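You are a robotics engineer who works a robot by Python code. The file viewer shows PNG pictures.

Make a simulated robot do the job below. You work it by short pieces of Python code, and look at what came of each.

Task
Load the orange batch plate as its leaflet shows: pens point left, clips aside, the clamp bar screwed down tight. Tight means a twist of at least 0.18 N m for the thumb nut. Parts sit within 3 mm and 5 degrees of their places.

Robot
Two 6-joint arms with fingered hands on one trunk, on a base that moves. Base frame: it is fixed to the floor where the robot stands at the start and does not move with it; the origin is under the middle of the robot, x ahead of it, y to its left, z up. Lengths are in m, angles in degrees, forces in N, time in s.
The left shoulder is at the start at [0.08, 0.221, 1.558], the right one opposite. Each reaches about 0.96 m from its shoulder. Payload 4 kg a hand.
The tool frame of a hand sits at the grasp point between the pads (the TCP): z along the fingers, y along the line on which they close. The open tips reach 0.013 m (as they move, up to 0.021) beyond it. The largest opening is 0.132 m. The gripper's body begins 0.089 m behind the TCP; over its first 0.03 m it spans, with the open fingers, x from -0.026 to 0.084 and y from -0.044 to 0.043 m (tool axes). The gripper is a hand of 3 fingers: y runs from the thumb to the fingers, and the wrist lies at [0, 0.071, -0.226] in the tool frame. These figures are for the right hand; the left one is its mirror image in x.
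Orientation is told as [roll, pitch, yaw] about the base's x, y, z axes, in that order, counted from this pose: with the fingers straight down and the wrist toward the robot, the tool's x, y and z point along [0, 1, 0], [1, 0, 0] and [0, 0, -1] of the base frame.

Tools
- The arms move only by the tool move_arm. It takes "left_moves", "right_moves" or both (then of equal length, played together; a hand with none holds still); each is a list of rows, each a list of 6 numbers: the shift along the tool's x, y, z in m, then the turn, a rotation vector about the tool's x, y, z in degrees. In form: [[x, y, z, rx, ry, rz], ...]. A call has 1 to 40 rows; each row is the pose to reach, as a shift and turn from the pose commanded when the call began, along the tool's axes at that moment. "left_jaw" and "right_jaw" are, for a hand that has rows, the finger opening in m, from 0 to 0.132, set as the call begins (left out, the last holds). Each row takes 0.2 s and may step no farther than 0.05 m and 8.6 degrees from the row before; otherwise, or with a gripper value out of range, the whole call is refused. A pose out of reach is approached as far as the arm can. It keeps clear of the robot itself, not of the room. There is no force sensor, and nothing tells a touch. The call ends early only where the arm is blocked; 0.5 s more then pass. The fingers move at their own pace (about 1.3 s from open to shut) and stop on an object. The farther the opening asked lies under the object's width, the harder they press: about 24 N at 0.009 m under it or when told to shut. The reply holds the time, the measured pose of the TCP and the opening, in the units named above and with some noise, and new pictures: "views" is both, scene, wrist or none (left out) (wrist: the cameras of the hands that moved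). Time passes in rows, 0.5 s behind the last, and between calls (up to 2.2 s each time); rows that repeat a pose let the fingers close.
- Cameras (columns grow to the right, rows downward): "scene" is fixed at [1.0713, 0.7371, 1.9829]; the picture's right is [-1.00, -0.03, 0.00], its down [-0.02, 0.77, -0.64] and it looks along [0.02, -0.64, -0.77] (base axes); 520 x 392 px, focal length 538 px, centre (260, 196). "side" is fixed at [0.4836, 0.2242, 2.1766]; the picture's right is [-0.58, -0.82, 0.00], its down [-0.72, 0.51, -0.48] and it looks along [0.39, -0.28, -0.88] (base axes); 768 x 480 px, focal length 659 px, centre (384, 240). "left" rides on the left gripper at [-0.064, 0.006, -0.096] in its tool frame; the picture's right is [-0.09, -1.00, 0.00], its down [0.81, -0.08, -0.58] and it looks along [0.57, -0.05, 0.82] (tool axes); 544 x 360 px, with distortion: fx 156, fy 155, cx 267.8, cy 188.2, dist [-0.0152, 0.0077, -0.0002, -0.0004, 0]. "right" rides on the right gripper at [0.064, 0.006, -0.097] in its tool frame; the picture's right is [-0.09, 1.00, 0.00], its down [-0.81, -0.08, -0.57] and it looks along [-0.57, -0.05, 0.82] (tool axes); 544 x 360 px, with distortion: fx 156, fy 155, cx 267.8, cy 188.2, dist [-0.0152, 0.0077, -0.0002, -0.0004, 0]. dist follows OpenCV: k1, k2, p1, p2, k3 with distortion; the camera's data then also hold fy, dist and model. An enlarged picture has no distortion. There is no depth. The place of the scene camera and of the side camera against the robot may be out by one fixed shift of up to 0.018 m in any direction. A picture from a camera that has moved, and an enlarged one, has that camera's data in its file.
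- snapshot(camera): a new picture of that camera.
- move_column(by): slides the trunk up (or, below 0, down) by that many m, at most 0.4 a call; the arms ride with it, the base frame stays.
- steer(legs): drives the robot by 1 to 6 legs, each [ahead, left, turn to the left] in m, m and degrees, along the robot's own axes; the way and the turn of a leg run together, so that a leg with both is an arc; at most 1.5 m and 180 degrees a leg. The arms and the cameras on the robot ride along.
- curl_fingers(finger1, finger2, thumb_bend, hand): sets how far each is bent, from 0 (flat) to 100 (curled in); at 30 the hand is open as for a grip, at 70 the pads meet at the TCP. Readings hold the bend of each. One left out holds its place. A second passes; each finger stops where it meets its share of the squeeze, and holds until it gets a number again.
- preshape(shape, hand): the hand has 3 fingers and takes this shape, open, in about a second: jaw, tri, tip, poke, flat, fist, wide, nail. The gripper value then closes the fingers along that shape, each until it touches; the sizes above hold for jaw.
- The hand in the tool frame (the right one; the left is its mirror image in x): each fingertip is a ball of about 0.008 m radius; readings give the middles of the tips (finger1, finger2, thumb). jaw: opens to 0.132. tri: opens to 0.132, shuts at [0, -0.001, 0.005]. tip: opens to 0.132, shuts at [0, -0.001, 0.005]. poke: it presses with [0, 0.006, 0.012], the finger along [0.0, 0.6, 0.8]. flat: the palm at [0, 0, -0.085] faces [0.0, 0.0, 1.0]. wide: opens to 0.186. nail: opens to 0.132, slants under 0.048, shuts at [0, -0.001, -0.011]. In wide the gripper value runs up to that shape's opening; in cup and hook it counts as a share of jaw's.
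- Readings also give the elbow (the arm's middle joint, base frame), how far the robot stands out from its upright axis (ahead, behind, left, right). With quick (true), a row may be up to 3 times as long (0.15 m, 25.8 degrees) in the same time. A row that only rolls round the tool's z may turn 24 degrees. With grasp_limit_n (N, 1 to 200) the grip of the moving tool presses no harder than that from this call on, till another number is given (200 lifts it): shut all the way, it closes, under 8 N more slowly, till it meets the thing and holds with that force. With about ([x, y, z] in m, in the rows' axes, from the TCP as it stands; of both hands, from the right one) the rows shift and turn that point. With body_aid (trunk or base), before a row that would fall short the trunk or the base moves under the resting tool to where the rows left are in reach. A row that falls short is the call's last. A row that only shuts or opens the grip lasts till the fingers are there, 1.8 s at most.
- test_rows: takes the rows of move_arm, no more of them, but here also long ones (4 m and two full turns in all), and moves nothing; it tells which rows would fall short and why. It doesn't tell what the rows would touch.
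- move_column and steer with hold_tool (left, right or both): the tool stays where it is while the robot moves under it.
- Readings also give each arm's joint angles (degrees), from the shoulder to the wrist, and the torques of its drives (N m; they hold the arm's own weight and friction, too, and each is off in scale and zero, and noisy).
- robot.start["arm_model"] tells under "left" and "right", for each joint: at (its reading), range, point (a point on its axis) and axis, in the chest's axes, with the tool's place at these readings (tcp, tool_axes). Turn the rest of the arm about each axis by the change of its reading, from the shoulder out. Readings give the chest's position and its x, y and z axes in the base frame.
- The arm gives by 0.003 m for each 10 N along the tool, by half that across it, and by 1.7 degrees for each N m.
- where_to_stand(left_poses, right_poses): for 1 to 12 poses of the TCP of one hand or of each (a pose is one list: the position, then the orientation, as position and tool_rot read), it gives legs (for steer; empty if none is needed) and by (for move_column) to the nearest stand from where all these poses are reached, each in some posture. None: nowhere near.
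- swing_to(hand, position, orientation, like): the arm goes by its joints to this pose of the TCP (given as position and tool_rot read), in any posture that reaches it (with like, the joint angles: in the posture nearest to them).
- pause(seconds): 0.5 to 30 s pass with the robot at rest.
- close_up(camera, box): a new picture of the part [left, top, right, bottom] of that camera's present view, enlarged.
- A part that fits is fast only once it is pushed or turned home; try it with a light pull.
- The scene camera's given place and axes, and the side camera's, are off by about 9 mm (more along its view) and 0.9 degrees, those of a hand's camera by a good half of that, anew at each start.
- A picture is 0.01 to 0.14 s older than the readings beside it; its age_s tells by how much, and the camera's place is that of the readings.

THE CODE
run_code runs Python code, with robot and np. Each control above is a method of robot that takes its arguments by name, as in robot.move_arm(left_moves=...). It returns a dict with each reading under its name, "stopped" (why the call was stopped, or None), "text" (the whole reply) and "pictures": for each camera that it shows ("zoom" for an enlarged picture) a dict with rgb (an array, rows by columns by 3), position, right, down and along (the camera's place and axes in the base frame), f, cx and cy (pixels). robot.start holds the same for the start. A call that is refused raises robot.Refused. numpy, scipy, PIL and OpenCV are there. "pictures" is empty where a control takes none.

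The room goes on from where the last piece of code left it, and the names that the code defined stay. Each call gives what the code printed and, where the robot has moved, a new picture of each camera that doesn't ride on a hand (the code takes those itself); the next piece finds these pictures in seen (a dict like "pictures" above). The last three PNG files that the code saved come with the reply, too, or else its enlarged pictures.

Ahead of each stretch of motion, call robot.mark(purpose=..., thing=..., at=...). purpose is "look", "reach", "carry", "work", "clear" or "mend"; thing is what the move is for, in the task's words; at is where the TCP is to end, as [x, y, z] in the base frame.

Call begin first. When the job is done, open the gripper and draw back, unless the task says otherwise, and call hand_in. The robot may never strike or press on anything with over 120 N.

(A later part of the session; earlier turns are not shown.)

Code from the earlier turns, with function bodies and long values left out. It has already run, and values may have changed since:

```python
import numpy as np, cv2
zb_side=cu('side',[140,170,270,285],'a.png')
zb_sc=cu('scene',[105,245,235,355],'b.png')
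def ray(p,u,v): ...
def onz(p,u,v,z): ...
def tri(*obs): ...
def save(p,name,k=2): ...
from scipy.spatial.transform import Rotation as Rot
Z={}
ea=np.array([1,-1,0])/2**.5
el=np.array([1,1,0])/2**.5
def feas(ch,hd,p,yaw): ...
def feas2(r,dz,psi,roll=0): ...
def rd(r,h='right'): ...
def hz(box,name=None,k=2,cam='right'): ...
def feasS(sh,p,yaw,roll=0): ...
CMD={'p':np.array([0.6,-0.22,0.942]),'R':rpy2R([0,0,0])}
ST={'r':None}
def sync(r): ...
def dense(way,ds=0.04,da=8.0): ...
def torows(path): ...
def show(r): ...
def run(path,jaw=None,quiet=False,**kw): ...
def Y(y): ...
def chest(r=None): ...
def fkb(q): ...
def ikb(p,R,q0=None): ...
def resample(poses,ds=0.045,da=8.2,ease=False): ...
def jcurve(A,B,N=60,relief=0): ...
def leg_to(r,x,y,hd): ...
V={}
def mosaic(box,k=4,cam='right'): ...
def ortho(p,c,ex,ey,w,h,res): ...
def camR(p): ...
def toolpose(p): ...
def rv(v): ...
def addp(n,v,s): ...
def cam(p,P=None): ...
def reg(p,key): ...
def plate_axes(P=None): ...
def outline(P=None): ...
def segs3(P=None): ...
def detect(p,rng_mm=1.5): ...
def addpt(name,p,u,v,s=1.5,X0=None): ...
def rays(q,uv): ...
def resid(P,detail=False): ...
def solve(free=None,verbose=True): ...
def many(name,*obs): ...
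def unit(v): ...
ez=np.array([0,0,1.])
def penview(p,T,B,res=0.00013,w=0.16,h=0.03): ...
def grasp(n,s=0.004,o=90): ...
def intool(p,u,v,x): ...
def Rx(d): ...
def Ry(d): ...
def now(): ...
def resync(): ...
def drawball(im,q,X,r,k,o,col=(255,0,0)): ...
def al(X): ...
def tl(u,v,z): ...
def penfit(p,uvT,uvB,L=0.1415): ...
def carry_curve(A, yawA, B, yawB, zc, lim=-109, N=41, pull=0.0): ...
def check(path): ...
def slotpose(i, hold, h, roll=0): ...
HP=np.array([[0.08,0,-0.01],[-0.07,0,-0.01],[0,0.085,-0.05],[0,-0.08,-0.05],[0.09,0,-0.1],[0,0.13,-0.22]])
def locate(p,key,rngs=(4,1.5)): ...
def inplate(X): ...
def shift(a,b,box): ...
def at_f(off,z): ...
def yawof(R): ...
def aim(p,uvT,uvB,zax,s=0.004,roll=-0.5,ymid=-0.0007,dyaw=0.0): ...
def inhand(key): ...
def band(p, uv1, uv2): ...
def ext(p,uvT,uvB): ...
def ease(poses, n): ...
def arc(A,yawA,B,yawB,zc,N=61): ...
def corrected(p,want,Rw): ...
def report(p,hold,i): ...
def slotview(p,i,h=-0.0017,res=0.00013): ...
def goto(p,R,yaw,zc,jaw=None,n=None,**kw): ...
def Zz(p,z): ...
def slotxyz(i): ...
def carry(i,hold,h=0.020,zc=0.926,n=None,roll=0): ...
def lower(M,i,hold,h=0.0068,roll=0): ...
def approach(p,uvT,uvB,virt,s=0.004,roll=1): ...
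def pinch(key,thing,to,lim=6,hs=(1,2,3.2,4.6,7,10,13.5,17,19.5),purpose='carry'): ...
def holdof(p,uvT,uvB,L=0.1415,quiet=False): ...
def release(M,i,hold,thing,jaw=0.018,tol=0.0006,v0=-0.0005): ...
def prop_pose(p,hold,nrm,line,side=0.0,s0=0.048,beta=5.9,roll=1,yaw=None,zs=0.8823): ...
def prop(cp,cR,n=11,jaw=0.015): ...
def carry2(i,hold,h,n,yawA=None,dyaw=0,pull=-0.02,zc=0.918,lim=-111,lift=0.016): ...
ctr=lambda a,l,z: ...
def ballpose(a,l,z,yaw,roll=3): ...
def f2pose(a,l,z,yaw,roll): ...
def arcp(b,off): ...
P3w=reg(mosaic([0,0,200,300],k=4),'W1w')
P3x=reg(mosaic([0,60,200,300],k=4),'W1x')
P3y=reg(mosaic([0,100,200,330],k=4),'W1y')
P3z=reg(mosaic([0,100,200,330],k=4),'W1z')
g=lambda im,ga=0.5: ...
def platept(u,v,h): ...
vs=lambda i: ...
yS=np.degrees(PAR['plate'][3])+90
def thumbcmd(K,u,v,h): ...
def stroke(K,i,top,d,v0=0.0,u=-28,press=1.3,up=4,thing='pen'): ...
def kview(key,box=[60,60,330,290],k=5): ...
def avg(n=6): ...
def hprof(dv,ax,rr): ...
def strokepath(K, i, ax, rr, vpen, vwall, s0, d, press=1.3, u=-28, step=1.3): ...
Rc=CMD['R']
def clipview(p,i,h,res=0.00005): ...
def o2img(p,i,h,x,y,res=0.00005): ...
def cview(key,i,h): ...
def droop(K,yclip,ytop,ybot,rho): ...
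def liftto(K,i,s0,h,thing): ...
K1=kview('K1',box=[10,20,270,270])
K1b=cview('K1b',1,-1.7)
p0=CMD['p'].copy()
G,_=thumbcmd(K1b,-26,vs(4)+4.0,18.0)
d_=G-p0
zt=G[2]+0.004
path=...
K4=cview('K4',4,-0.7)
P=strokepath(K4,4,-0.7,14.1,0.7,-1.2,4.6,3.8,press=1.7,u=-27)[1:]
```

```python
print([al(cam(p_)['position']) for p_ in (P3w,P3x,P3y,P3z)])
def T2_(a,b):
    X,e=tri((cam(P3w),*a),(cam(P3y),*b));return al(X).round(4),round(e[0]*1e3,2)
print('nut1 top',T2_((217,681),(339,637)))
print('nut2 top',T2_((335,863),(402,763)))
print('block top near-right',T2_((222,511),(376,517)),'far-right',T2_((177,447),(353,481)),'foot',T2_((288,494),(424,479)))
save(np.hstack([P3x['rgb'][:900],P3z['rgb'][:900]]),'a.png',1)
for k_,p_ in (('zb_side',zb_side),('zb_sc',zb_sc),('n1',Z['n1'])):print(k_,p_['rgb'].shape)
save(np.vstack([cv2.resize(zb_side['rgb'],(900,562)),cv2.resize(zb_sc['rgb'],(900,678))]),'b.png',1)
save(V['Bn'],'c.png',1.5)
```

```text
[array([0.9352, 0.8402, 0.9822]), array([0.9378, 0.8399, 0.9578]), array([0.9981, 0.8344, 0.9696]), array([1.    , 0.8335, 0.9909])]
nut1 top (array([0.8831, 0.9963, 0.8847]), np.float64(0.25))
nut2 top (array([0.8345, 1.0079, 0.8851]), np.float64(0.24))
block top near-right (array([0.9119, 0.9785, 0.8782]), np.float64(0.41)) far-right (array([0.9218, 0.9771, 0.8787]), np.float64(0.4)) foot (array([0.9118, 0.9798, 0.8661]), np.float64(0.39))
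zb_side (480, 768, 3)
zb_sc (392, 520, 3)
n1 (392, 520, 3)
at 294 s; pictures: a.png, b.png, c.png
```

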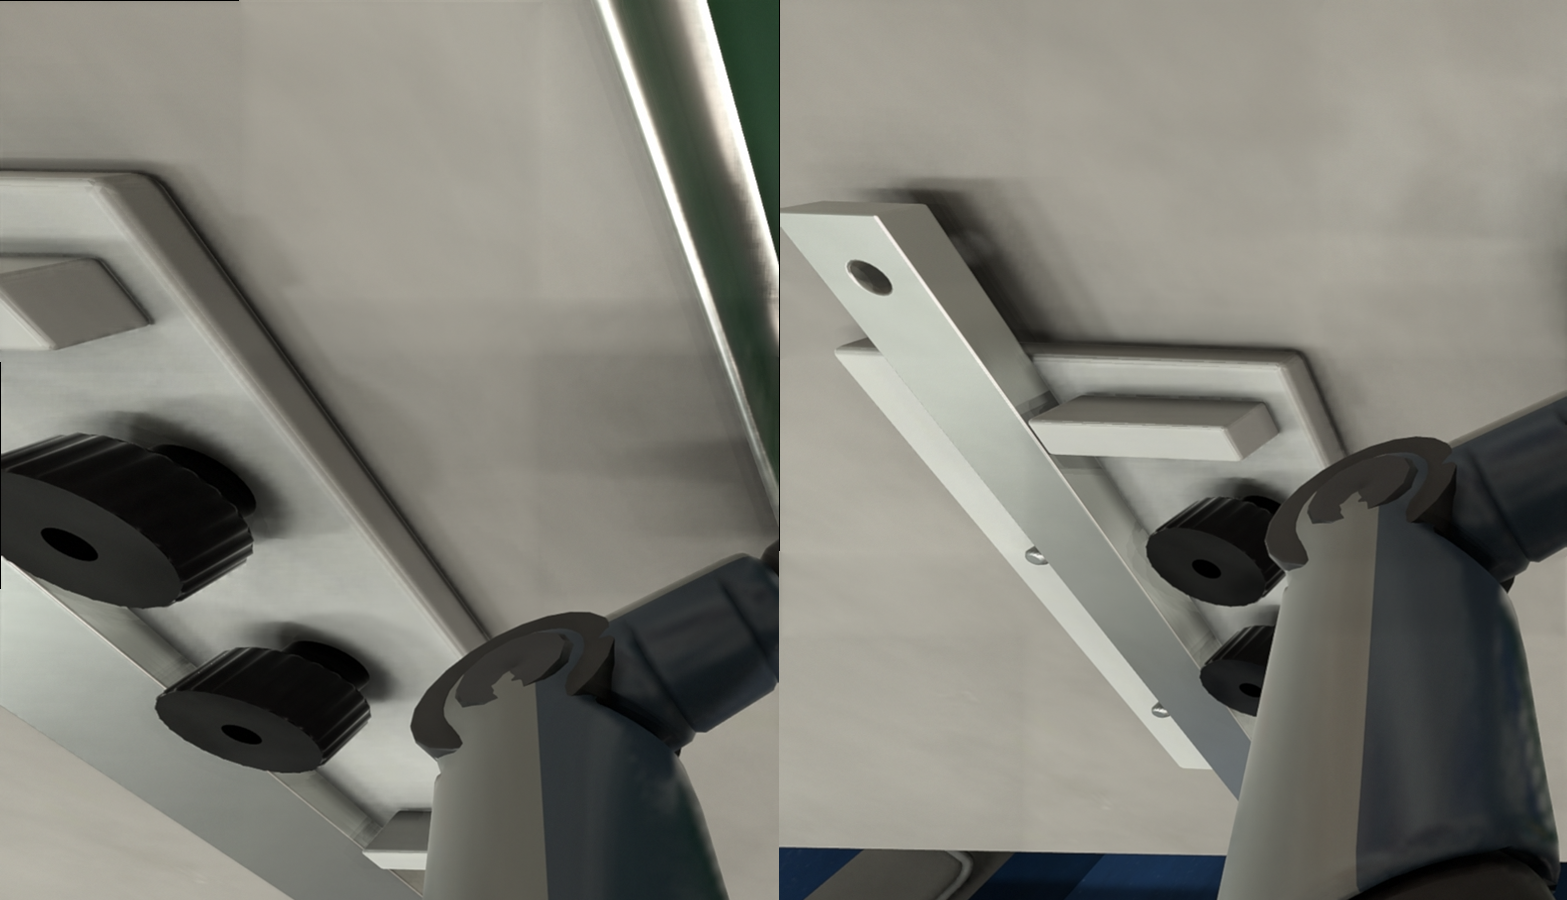

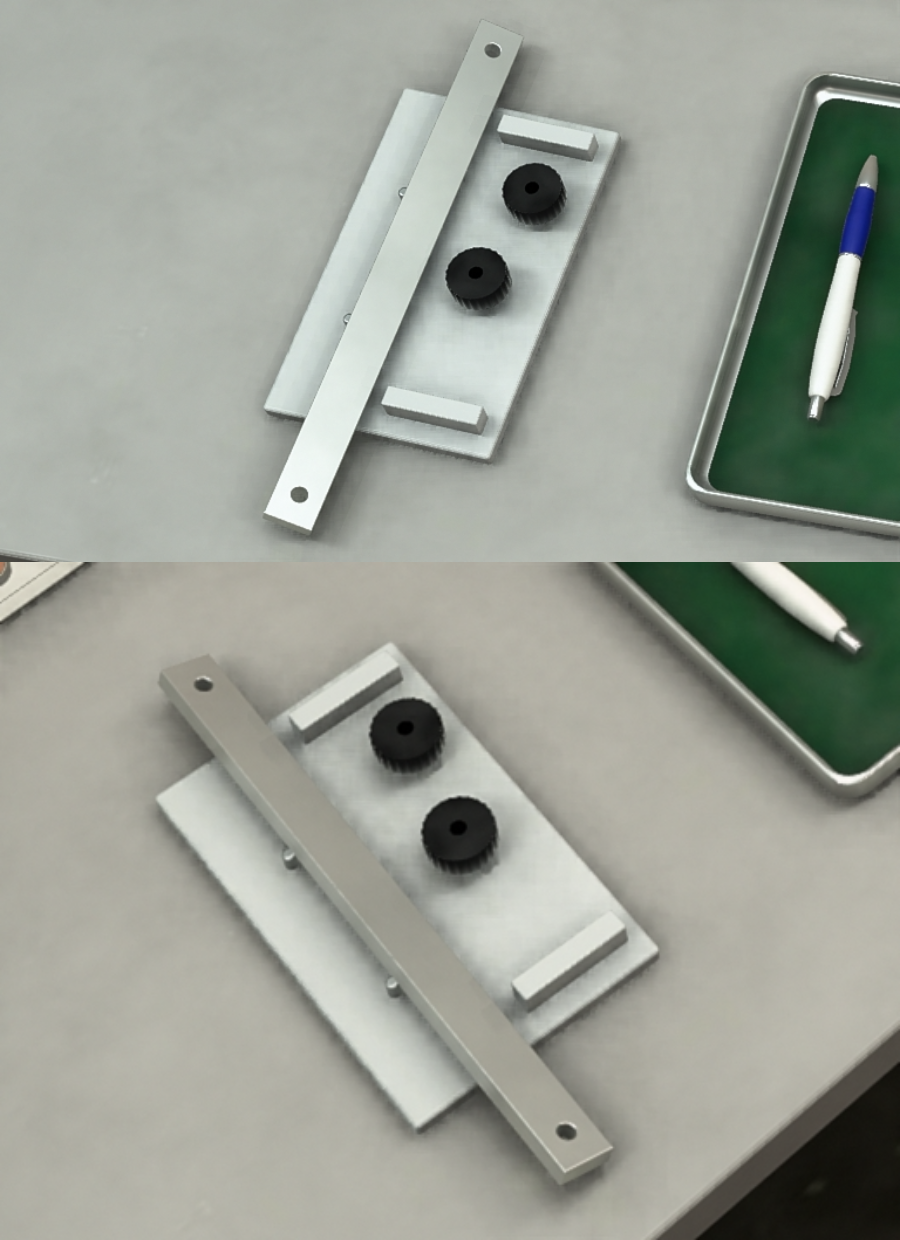

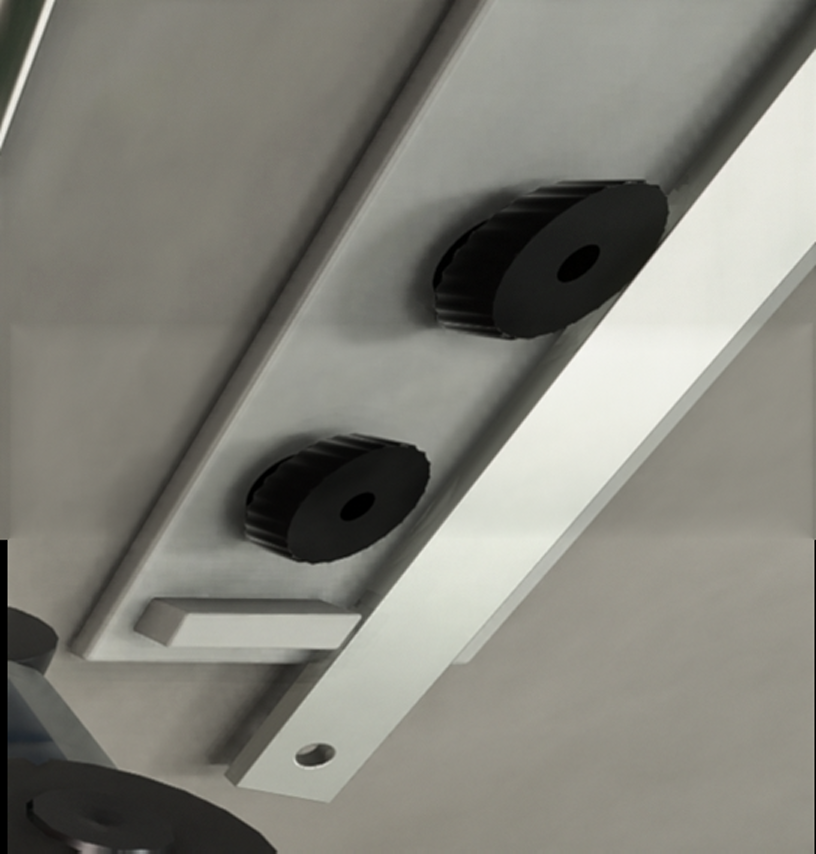

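```python
qz=cam(P3z);qB=cam(V['Bn'])
def T3_(a,b):
    X,e=tri((qz,*a),(qB,b[0]/1.5,b[1]/1.5));return al(X).round(4),round(e[0]*1e3,2)
print('hole F',T3_((90,277),(315,755)));print('top corner',T3_((96,216),(238,785)));print('bot corner',T3_((146,205),(226,774)))
print('nut1',T3_((427,568),(357,506)));print('nut2',T3_((469,689),(578,263)))
hF=tri((qz,90,277),(qB,315/1.5,755/1.5))[0];zb=hF[2]
print('left corner',al(onz(qB,331/1.5,802/1.5,zb)),'hole width',al(onz(qB,296/1.5,757/1.5,zb)),al(onz(qB,334/1.5,753/1.5,zb)))
qs=cam(reg(dict(zb_side),'side'));qc=cam(reg(dict(zb_sc),'scene'));s1=768/900;s2=520/900
for nm,a,b,z in [('holeF',(492,50),(204,684),zb),('holeN',(299,494),(567,1131),zb),('nut1',(532,187),(405,728),0.885),('nut2',(475,272),(459,828),0.885),('pinF',(403,191),(290,855),0.874),('pinN',(348,319),(393,983),0.874)]:
    print(nm,al(onz(qs,a[0]*s1,a[1]*s1,z)).round(4),al(onz(qc,b[0]*s2,(b[1]-562)*s2,z)).round(4))
qw=cam(P3w)
im=ortho(qw,ctr(0.86,1.0,0.8849),-el,ea,0.06,0.1,0.0001);save(g(im,0.5),'a.png',1)
```

```text
hole F (array([0.9593, 1.0378, 0.8776]), np.float64(1.23))
top corner (array([0.9715, 1.0266, 0.8757]), np.float64(0.23))
bot corner (array([0.9717, 1.0285, 0.8682]), np.float64(0.92))
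nut1 (array([0.8847, 0.9943, 0.8856]), np.float64(0.52))
nut2 (array([0.8359, 1.0074, 0.8852]), np.float64(0.91))
left corner [0.9774 1.0555 0.8776] hole width [0.9607 1.0347 0.8776] [0.9598 1.0449 0.8776]
holeF [0.9608 1.0372 0.8776] [0.9608 1.0339 0.8776]
holeN [0.7171 1.0512 0.8776] [0.7169 1.0482 0.8776]
nut1 [0.8862 0.9929 0.885 ] [0.8858 0.9911 0.885 ]
nut2 [0.8374 1.0053 0.885 ] [0.8367 1.0029 0.885 ]
pinF [0.8789 1.0562 0.874 ] [0.8778 1.0534 0.874 ]
pinN [0.8083 1.0597 0.874 ] [0.8081 1.0573 0.874 ]
at 294 s; pictures: a.png
```

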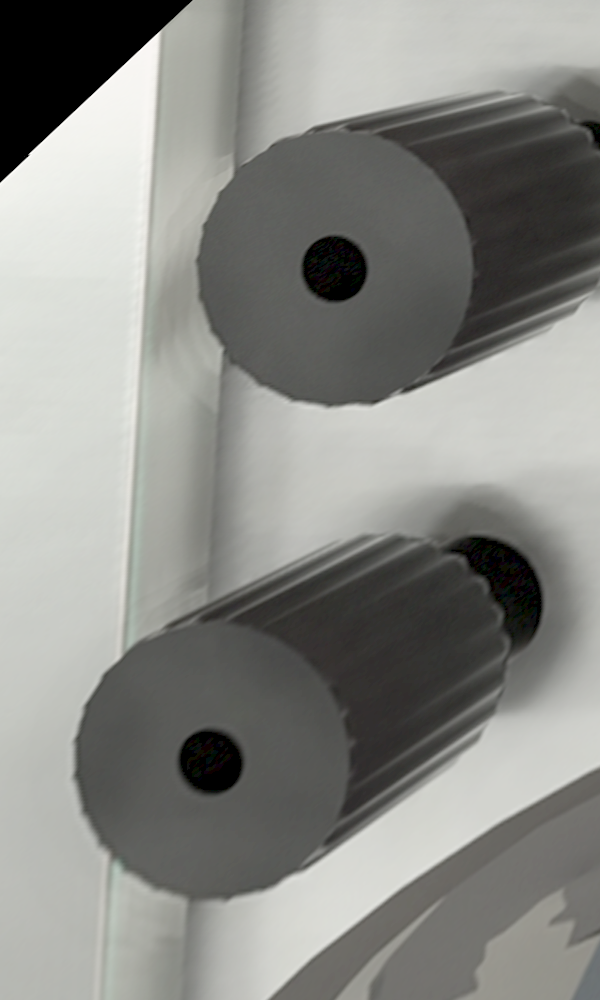

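```python
def ikd(p,R,dz=0,da=0,dl=0,q0=None):
    return ikb(np.array(p)-ez*dz-ea*da-el*dl,R,q0)
hF=ctr(0.9600,1.0378,0.876);hN=ctr(0.7166,1.0515,0.876);bd=unit(hF-hN);bc=(hF+hN)/2;yb=np.degrees(np.arctan2(bd[1],bd[0]));print(al(bc),yb)
for nm,off,yp,yq in [('A',-0.030,yb+90,yS),('B',-0.042,yb-90,yS-180)]:
    for dz in (0,0.02,0.04,0.06):
        out=[]
        for X,yw in [(bc+bd*off+ez*0.0035,yp),(bc+bd*off+ez*0.035,yp),(platept(-40.7,off*1e3,19.3+28),yq),(platept(-40.7,off*1e3,19.3),yq)]:
            q_,e=ikd(X,Y(yw),dz);out.append((round(q_[3]),round(q_[5]),round(q_[6]),round(e*1e3,1)))
        print(nm,dz,[tuple(float(x) for x in o) for o in out])
```

```text
[0.8383 1.0447 0.876 ] -48.22154812528899
A 0 [(13.0, -96.0, -30.0, 32.8), (35.0, -109.0, -35.0, 0.0), (87.0, -69.0, -130.0, 0.0), (82.0, -65.0, -128.0, 0.0)]
A 0.02 [(9.0, -93.0, -29.0, 21.3), (23.0, -101.0, -32.0, 0.0), (84.0, -66.0, -128.0, 0.0), (78.0, -62.0, -126.0, 0.0)]
A 0.04 [(7.0, -91.0, -28.0, 31.4), (11.0, -94.0, -29.0, 15.6), (80.0, -63.0, -127.0, 0.0), (74.0, -59.0, -124.0, 0.0)]
A 0.06 [(3.0, -88.0, -27.0, 42.0), (8.0, -92.0, -28.0, 25.5), (76.0, -60.0, -124.0, 0.0), (70.0, -55.0, -121.0, 0.0)]
B 0 [(70.0, -58.0, 127.0, 0.0), (76.0, -63.0, 130.0, 0.0), (62.0, -116.0, 41.0, 29.4), (55.0, -116.0, 38.0, 0.0)]
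B 0.02 [(65.0, -55.0, 125.0, 0.0), (72.0, -60.0, 128.0, 0.0), (57.0, -116.0, 39.0, 6.0), (50.0, -112.0, 36.0, 0.0)]
B 0.04 [(60.0, -51.0, 122.0, 0.0), (68.0, -56.0, 126.0, 0.0), (52.0, -114.0, 37.0, 0.0), (43.0, -108.0, 34.0, 0.0)]
B 0.06 [(54.0, -48.0, 119.0, 0.0), (63.0, -53.0, 124.0, 0.0), (46.0, -109.0, 35.0, 0.0), (35.0, -102.0, 32.0, 0.0)]
at 294 s; pictures: none, as the robot has not moved
```

```python
p0=CMD['p'].copy()
robot.mark(purpose='clear',thing='white pen',at=[float(x) for x in p0+[0,0,0.058]])
r=run([(p0+ez*x,Rc) for x in (0.0006,0.0015,0.003,0.008)],quiet=True)
r=robot.move_column(by=0.05);show(r);sync(r)
K9=kview('K9',box=[30,20,330,290],k=4)
save(np.vstack([g(slotview(K9,i,h=hh),0.6) for i,hh in ((4,-.0007),(5,-.0017),(6,-.0007))]),'a.png',1)
G=bc-bd*0.042;G[2]=0.905;GR=Y(yb-90)
robot.mark(purpose='reach',thing='clamp bar',at=[float(G[0]),float(G[1]),0.8795])
r=robot.preshape(shape='jaw',hand='right');show(r);sync(r);resync()
A_=(CMD['p'].copy(),CMD['R'].copy())
cv_,ls=carry_curve(A_,yawof(CMD['R']),(G+[0,0,0.02],GR),yb-90,0.955,lim=-112,pull=-0.04);print(ls.round(0))
path=ease(cv_+[(G,GR)],29)
tips=np.array([[0.012,0.074,0.013],[-0.012,0.074,0.013],[0,-0.075,0.013],[0,0,0.013]])
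W=np.array([[al(p+R@x) for x in list(tips)+list(HP[2:])] for p,R in path])
print(W[:,:4,2].min(1).round(3));print(W[...,0].max(0));print(W[:,3,1].round(2))
P_=[(CMD['p'],CMD['R'])]+path
print(max(np.degrees(Rot.from_matrix(a[1].T@b[1]).magnitude()) for a,b in zip(P_[:-1],P_[1:])),max(np.linalg.norm(a[0]-b[0]) for a,b in zip(P_[:-1],P_[1:])))
ok=check(path)
```

```text
t 296.5 stop None pos [0.8596, -0.3122, 0.9545] rot [0.3, 3.4, 54.7] w 0.1321 
  q [26.2, 2.9, 0.0, 89.3, -36.8, -68.1, -119.3] tau [0.03, 10.39, -0.04, 8.82, -0.33, 0.03, -0.18] chest [0.882, 0.3472, 1.573] 
  tips [[0.0115, 0.074, 0.0054], [-0.0119, 0.0738, 0.0059], [0.0007, -0.0752, 0.0042]] [30.0, 30.0, 29.0]
K9 edges 124 rms px 0.24 corr [-0.05 -0.85  0.51  0.37  1.74 -0.61]
thumb [-28.4 -15.1  70.7]
t 297.4 stop None pos [0.8593, -0.3118, 0.9547] rot [0.3, 3.4, 54.7] w 0.1321 
  q [26.2, 2.9, 0.0, 89.4, -36.8, -68.2, -119.3] tau [-0.18, 10.86, -0.29, 8.64, -0.36, 0.1, -0.15] chest [0.8818, 0.3473, 1.5731] 
  tips [[0.0115, 0.074, 0.0054], [-0.0119, 0.0738, 0.0059], [0.0007, -0.0752, 0.0042]] [30.0, 30.0, 29.0]
resync mm [ 1.1  1.  -0.8] [ 0.09 -0.12 -0.07]
[ 0.  0.  0.  0.  0.  0.  0.  1.  2.  4.  7. 11. 15. 18. 21. 23. 24. 25. 25. 26. 25. 25. 23. 22. 19. 16. 13.  9.  6.  3.  1.  1.  0.  0.  0.  0.  0.
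  0.  0.  0.  0.]
[0.937 0.937 0.937 0.937 0.937 0.938 0.94  0.936 0.93  0.924 0.919 0.915 0.913 0.913 0.915 0.918 0.923 0.929 0.934 0.938 0.938 0.936 0.935 0.932
 0.929 0.925 0.917 0.903 0.892]
[0.9246 0.9274 0.8387 0.8592 0.9109 0.8391 0.8992 0.9263]
[0.39 0.4  0.42 0.44 0.47 0.5  0.52 0.54 0.57 0.6  0.63 0.65 0.68 0.71 0.74 0.77 0.8  0.82 0.85 0.88 0.9  0.93 0.96 0.98 1.   1.03 1.04 1.05 1.05]
8.814941618976013 0.028802360691518758
29 rows; min [ -44.   -1.    0.   64.  -43. -111. -116.    0.] max [ 25.  17.   0.  96.  41. -54. 125.   0.]
every row is in reach
at 297 s; pictures: scene, side, a.png
```

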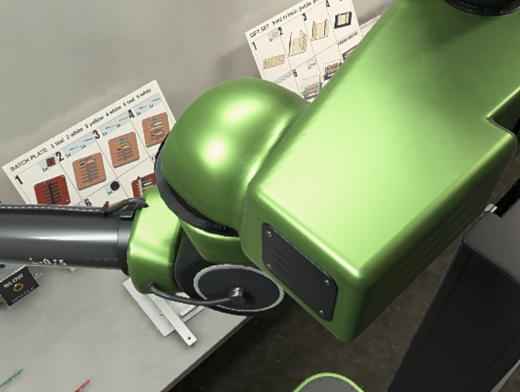

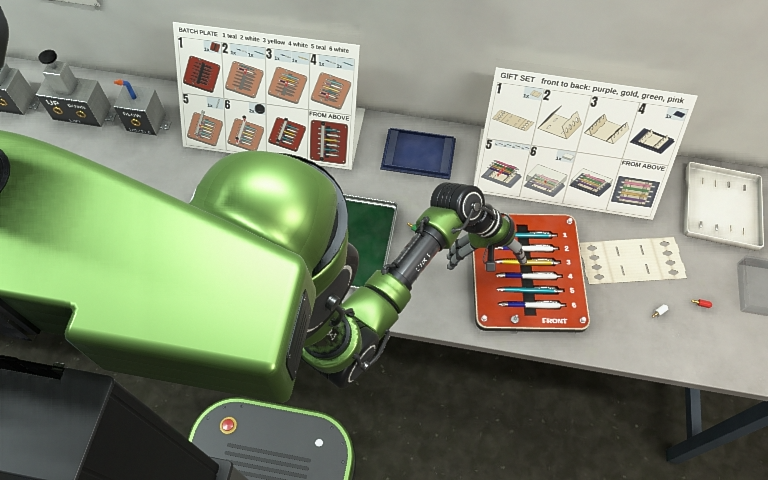

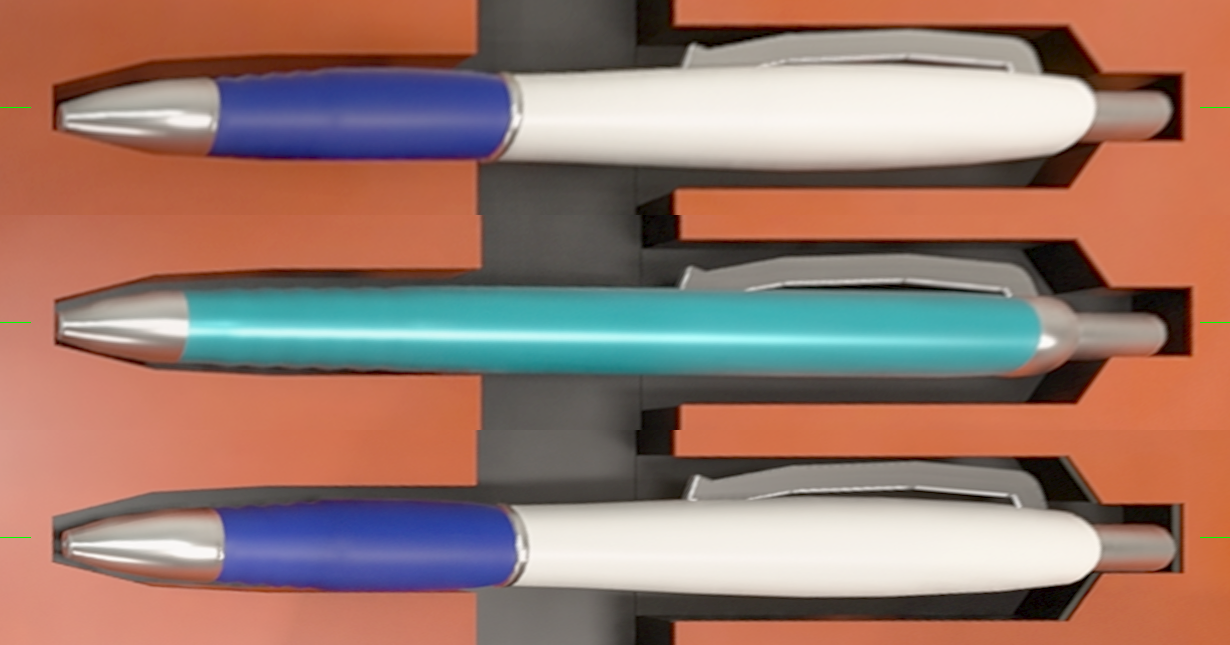

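```python
path=ease(cv_+[(G,GR)],30)
r=run(path,jaw=0.038)
B1=reg(mosaic([170,0,390,290],k=4),'B1');save(B1,'a.png',1)
q=cam(B1);t,R=q['T'];print(al(t))
save(g(ortho(q,ctr(0.80,1.035,0.876),-el,ea,0.10,0.22,0.00018),0.8),'b.png',1)
```

```text
t 304.6 stop None pos [1.3064, 0.1768, 0.9051] rot [0.1, 0.1, -138.2] w 0.0391 
  q [-44.4, 15.7, 0.0, 65.4, 32.6, -53.8, 124.1] tau [-0.15, 15.55, -0.1, 8.63, 0.35, 0.07, -0.13] chest [0.8837, 0.3478, 1.5731] 
  tips [[0.0119, 0.0275, 0.0053], [-0.0123, 0.0274, 0.0045], [0.0002, -0.0282, 0.0037]] [59.0, 59.0, 58.0]
  err mm [ 2.9359 -0.432   0.1   ] deg [-0.0079 -0.1412  0.0215]
[0.7981 1.0499 0.9038]
at 305 s; pictures: scene, side, a.png, b.png
```

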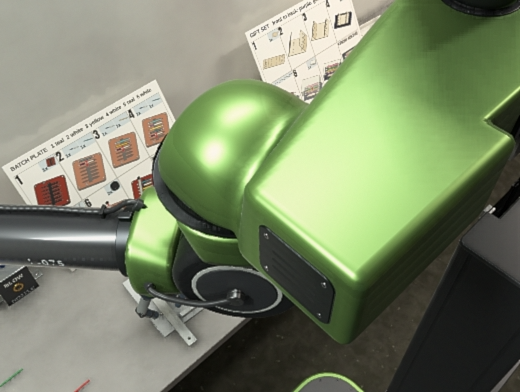

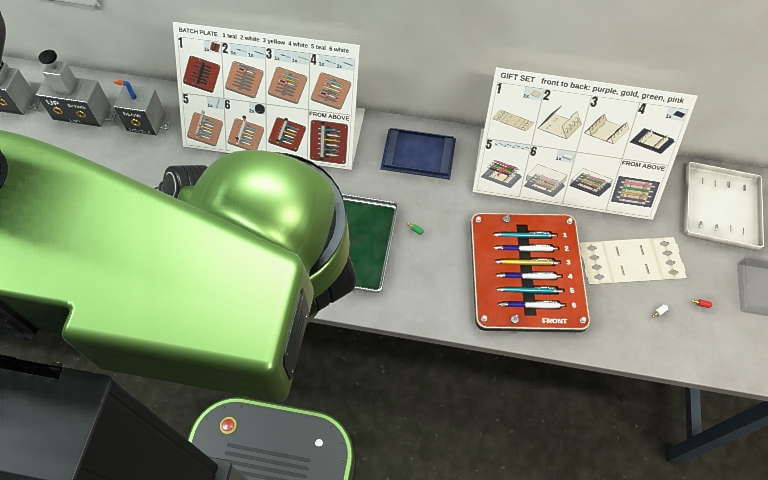

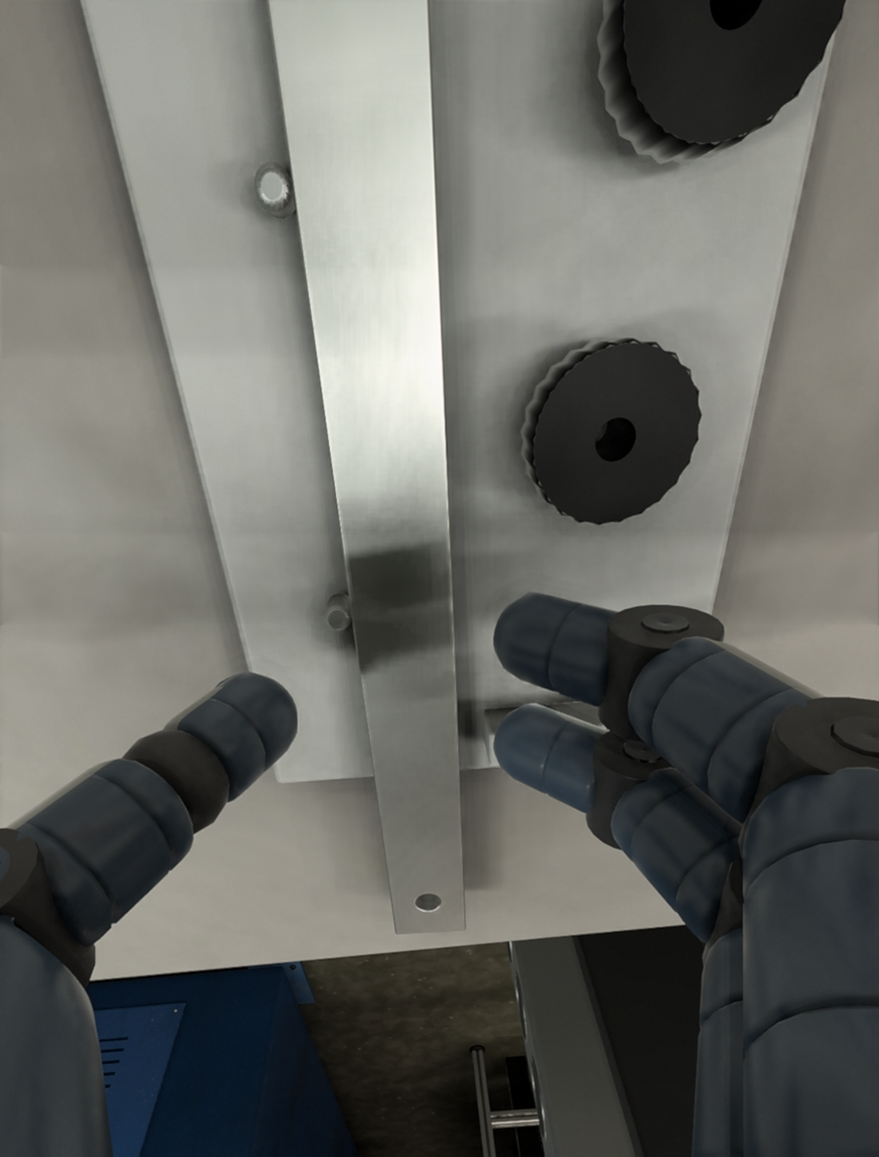

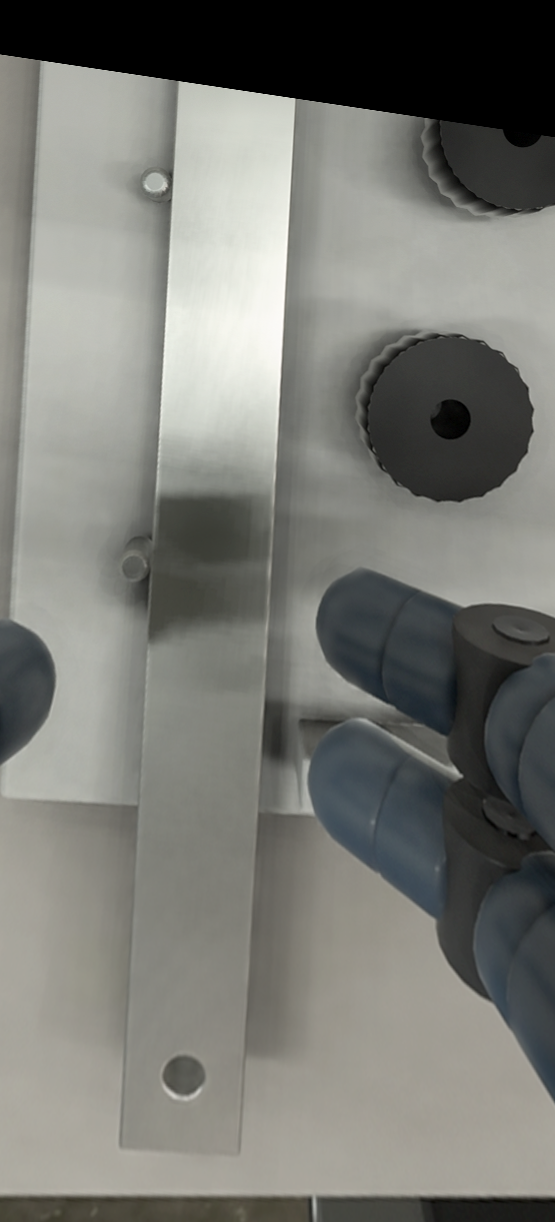

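```python
want=ctr(0.7955,1.0476,0.8782);cp,cR=corrected(B1,want,Y(-138.05))
path=dense([(cp+[0,0,0.012],cR,0.008),(cp+[0,0,0.003],cR,0.005),(cp,cR,0.002)])+[(cp,cR)]
assert check(path)
r=run(path)
B2=reg(mosaic([190,0,370,290],k=4),'B2')
r=run([(cp,cR)],jaw=0.0,grasp_limit_n=200)
B3=reg(mosaic([190,0,370,290],k=4),'B3')
robot.mark(purpose='carry',thing='clamp bar',at=[float(x) for x in platept(-40.7,-43,19)])
r=run([(cp+[0,0,h*1e-3],cR) for h in (2,4,7,10)])
B4=reg(mosaic([190,0,370,290],k=4),'B4')
save(np.hstack([B2['rgb'],B3['rgb'],B4['rgb']]),'a.png',0.75)
```

```text
corr mm [ -3.5   0.2 -25.6] [0.16 0.14 0.15]
7 rows; min [-44.  16.   0.  58.  33. -53. 120.   0.] max [-44.  17.   0.  63.  35. -50. 123.   0.]
every row is in reach
t 306.0 stop None pos [1.3023, 0.1746, 0.8819] rot [0.1, 0.1, -138.2] w 0.039 
  q [-44.2, 16.4, 0.0, 60.5, 34.4, -50.3, 121.0] tau [-0.25, 13.26, -0.13, 6.58, 0.35, 0.06, -0.18] chest [0.8834, 0.3479, 1.5732] 
  tips [[0.0119, 0.0275, 0.0053], [-0.0123, 0.0274, 0.0045], [0.0002, -0.0282, 0.0037]] [59.0, 59.0, 58.0]
  err mm [ 2.2898 -2.8516  2.4617] deg [-0.0883 -0.2125 -0.1264]
t 306.9 stop None pos [1.3019, 0.1743, 0.8824] rot [0.1, 0.1, -138.2] w 0.0231 
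  q [-44.2, 16.4, 0.0, 60.6, 34.4, -50.4, 121.1] tau [-0.6, 13.25, -0.34, 6.13, 0.35, 0.02, -0.16] chest [0.8829, 0.3485, 1.5727] 
  tips [[0.0124, 0.0192, 0.0046], [-0.0122, 0.0201, 0.0053], [0.0, -0.0206, 0.0045]] [63.0, 63.0, 63.0]
  err mm [ 1.8898 -3.1516  2.9617] deg [-0.0883 -0.2125 -0.1264]
t 308.3 stop None pos [1.3017, 0.1747, 0.89] rot [0.0, 0.1, -138.2] w 0.0168 
  q [-44.2, 15.8, 0.0, 62.8, 33.7, -51.8, 122.2] tau [-0.06, 15.92, -0.16, 8.85, 0.4, 0.1, -0.13] chest [0.8836, 0.3481, 1.5731] 
  tips [[0.0119, 0.0107, 0.003], [-0.0124, 0.011, 0.0026], [0.0006, -0.0136, 0.0027]] [69.0, 69.0, 65.0]
  err mm [ 1.6898 -2.7516  0.5617] deg [-0.0138 -0.1458 -0.1263]
at 308 s; pictures: scene, side, a.png
```

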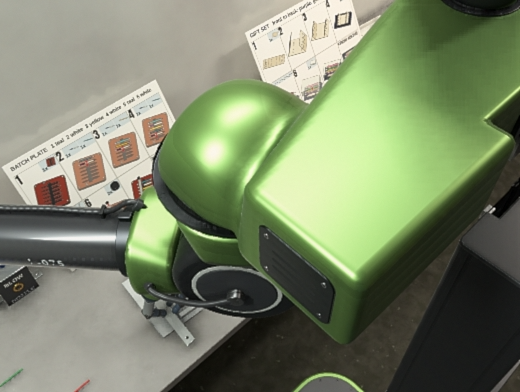

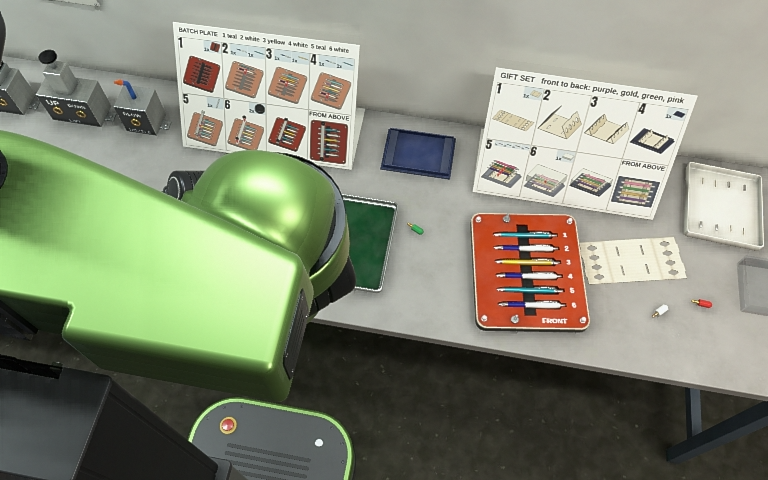

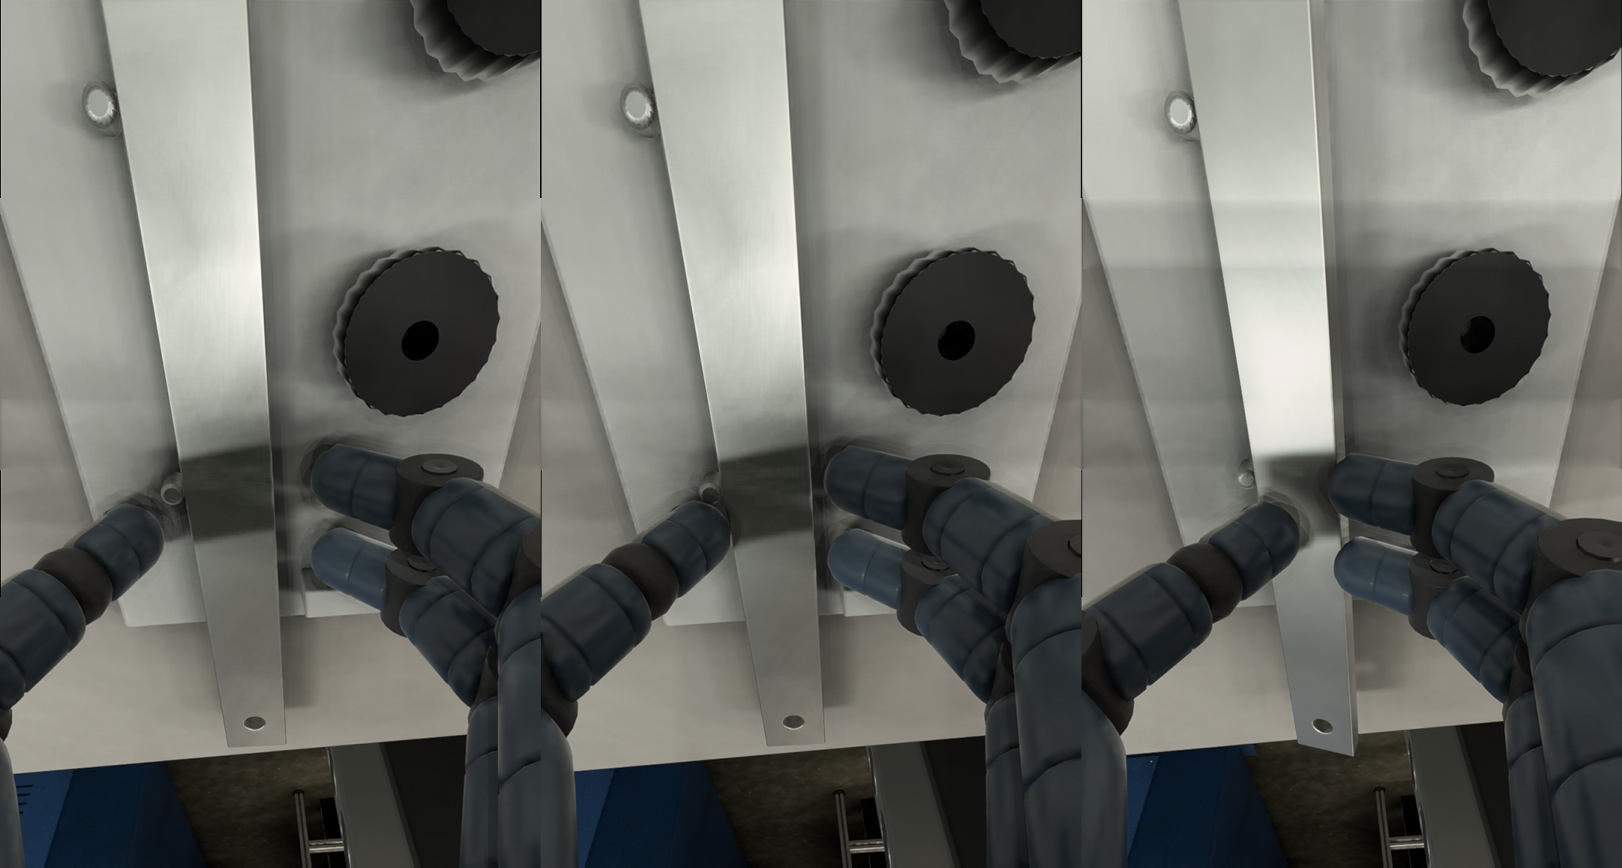

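```python
Zb=reg(mosaic([255,205,320,262],k=6),'B4z');save(Zb,'a.png',2)
q=cam(B4);t,R=q['T'];print(al(t),al(cam(B2)['T'][0]),al(cam(B3)['T'][0]))
# triangulate between hover and touch-down views
q1,q2=cam(B1),cam(B2);k=1/0.75
for nm,a,b in [('holeN',(428,902),(255*k,723*k)),('pinF',(272,186),(99*k,104*k)),('nut2',(615,439),(420*k,340*k)),('holder corner',(276,782),(127*k,627*k)),('bar corner L',(395,934),(229*k,746*k)),('bar corner R',(466,929),(286*k,743*k))]:
    X,e=tri((q1,*a),(q2,*b));print(nm,al(X).round(4),round(e[0]*1e3,2))
```

```text
[0.7943 1.0456 0.8905] [0.7959 1.0461 0.8827] [0.7959 1.0456 0.8832]
holeN [0.7269 1.0507 0.8855] 0.36
pinF [0.8779 1.0576 0.8719] 0.05
nut2 [0.8404 1.0135 0.9073] 0.01
holder corner [0.7669 1.0844 0.8768] 0.65
bar corner L [0.7104 1.0621 0.8819] 0.52
bar corner R [0.713  1.0415 0.8846] 0.16
at 308 s; pictures: a.png
```

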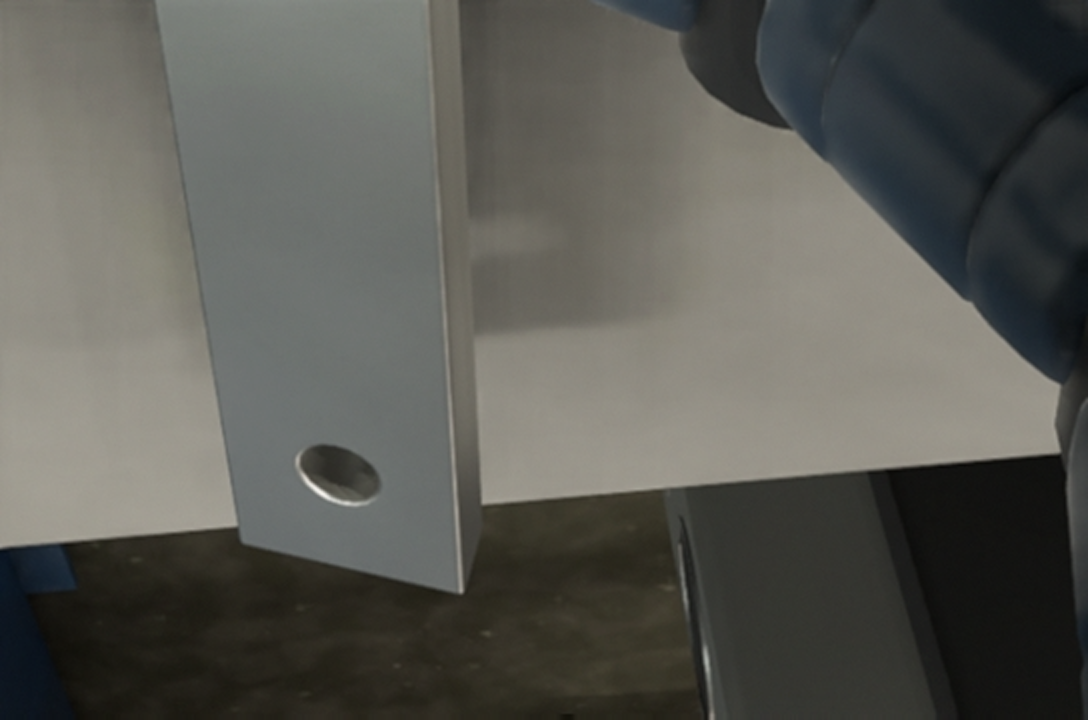

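```python
qq=cam(Zb);Pend=ctr(0.7025,1.052,0.876);pts=[]
for uv in [(241,541),(462,594),(482,510)]:
    o,d=ray(qq,uv[0]/2,uv[1]/2);X=o+d*((Pend-o)@bd)/(d@bd);pts.append(X);print(al(X))
a_,b_=pts[1]-pts[0],pts[2]-pts[1]
print('width',np.linalg.norm(a_),'thick',np.linalg.norm(b_),'roll',np.degrees(np.arcsin(a_[2]/np.linalg.norm(a_))),'angle',np.degrees(np.arccos(unit(a_)@unit(b_))))
print(ST['r']['text'][400:900])
```

```text
[0.7033 1.0666 0.8846]
[0.7022 1.0465 0.8912]
[0.702  1.044  0.8827]
width 0.021234408806105696 thick 0.00877780120095451 roll 18.08004423671545 angle 91.85592147059043
.4659, 0.4129, 1.5298]
right_position: [1.3017, 0.1747, 0.89]
right_tool_rot: [0.0, 0.1, -138.2]
right_grip_width: 0.0168
right_shape: jaw
right_bend: [69.0, 69.0, 65.0]
right_fingertips: [[0.0119, 0.0107, 0.003], [-0.0124, 0.011, 0.0026], [0.0006, -0.0136, 0.0027]]
right_joint angles: [-44.2, 15.8, 0.0, 62.8, 33.7, -51.8, 122.2]
right_joint torques: [-0.06, 15.92, -0.16, 8.85, 0.4, 0.1, -0.13]
right_elbow: [0.9195, 0.1341, 1.2248]
right joints allow a turn about the tool's z of: [30.0, -80.0]
t
at 308 s; pictures: none, as the robot has not moved
```

```python
p0=CMD['p'].copy();Rc=CMD['R']
robot.mark(purpose='mend',thing='clamp bar',at=[float(x) for x in p0-bd*0.042-ez*0.003])
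r=run([(p0-bd*0.042*f-ez*0.003*f,Rc) for f in (0.1,0.3,0.55,0.8,0.95,1)])
B5=reg(mosaic([190,0,370,290],k=3),'B5')
p1=CMD['p'].copy()
r=run([(p1,Rc)],jaw=0.036,quiet=True)
G=p0+[0,0,0.018];robot.mark(purpose='reach',thing='clamp bar',at=[float(p0[0]),float(p0[1]),0.864])
r=run([(p1+[0,0,0.01],Rc),(p1+0.35*(G-p1)*[1,1,0]+[0,0,0.02],Rc),(G+bd*-0.01,Rc),(G,Rc)])
B6=reg(mosaic([170,0,390,290],k=4),'B6');save(B5,'b.png',1);save(B6,'a.png',1)
```

```text
t 309.9 stop None pos [1.2737, 0.2075, 0.887] rot [0.1, 0.1, -138.2] w 0.0164 
  q [-48.3, 11.0, 0.0, 68.8, 31.2, -50.7, 127.3] tau [-1.13, 13.29, -0.02, 8.67, 0.59, 0.05, -0.01] chest [0.8835, 0.3481, 1.5731] 
  tips [[0.0119, 0.0107, 0.003], [-0.0124, 0.011, 0.0026], [0.0, -0.0123, 0.0014]] [69.0, 69.0, 65.0]
  err mm [ 1.6724 -1.2721  0.5617] deg [-0.0883 -0.2125 -0.1264]
t 312.9 stop None pos [1.3004, 0.1755, 0.9085] rot [0.0, 0.1, -138.2] w 0.0367 
  q [-44.3, 14.7, 0.0, 67.4, 32.3, -54.7, 124.6] tau [0.08, 15.09, -0.22, 8.18, 0.55, 0.2, -0.18] chest [0.8838, 0.3479, 1.5731] 
  tips [[0.0124, 0.026, 0.005], [-0.0123, 0.0258, 0.0056], [0.0, -0.0267, 0.0035]] [59.0, 59.0, 59.0]
  err mm [ 0.3898 -1.9516  1.0617] deg [-0.0138 -0.1458 -0.1263]
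at 313 s; pictures: scene, side, b.png, a.png
```

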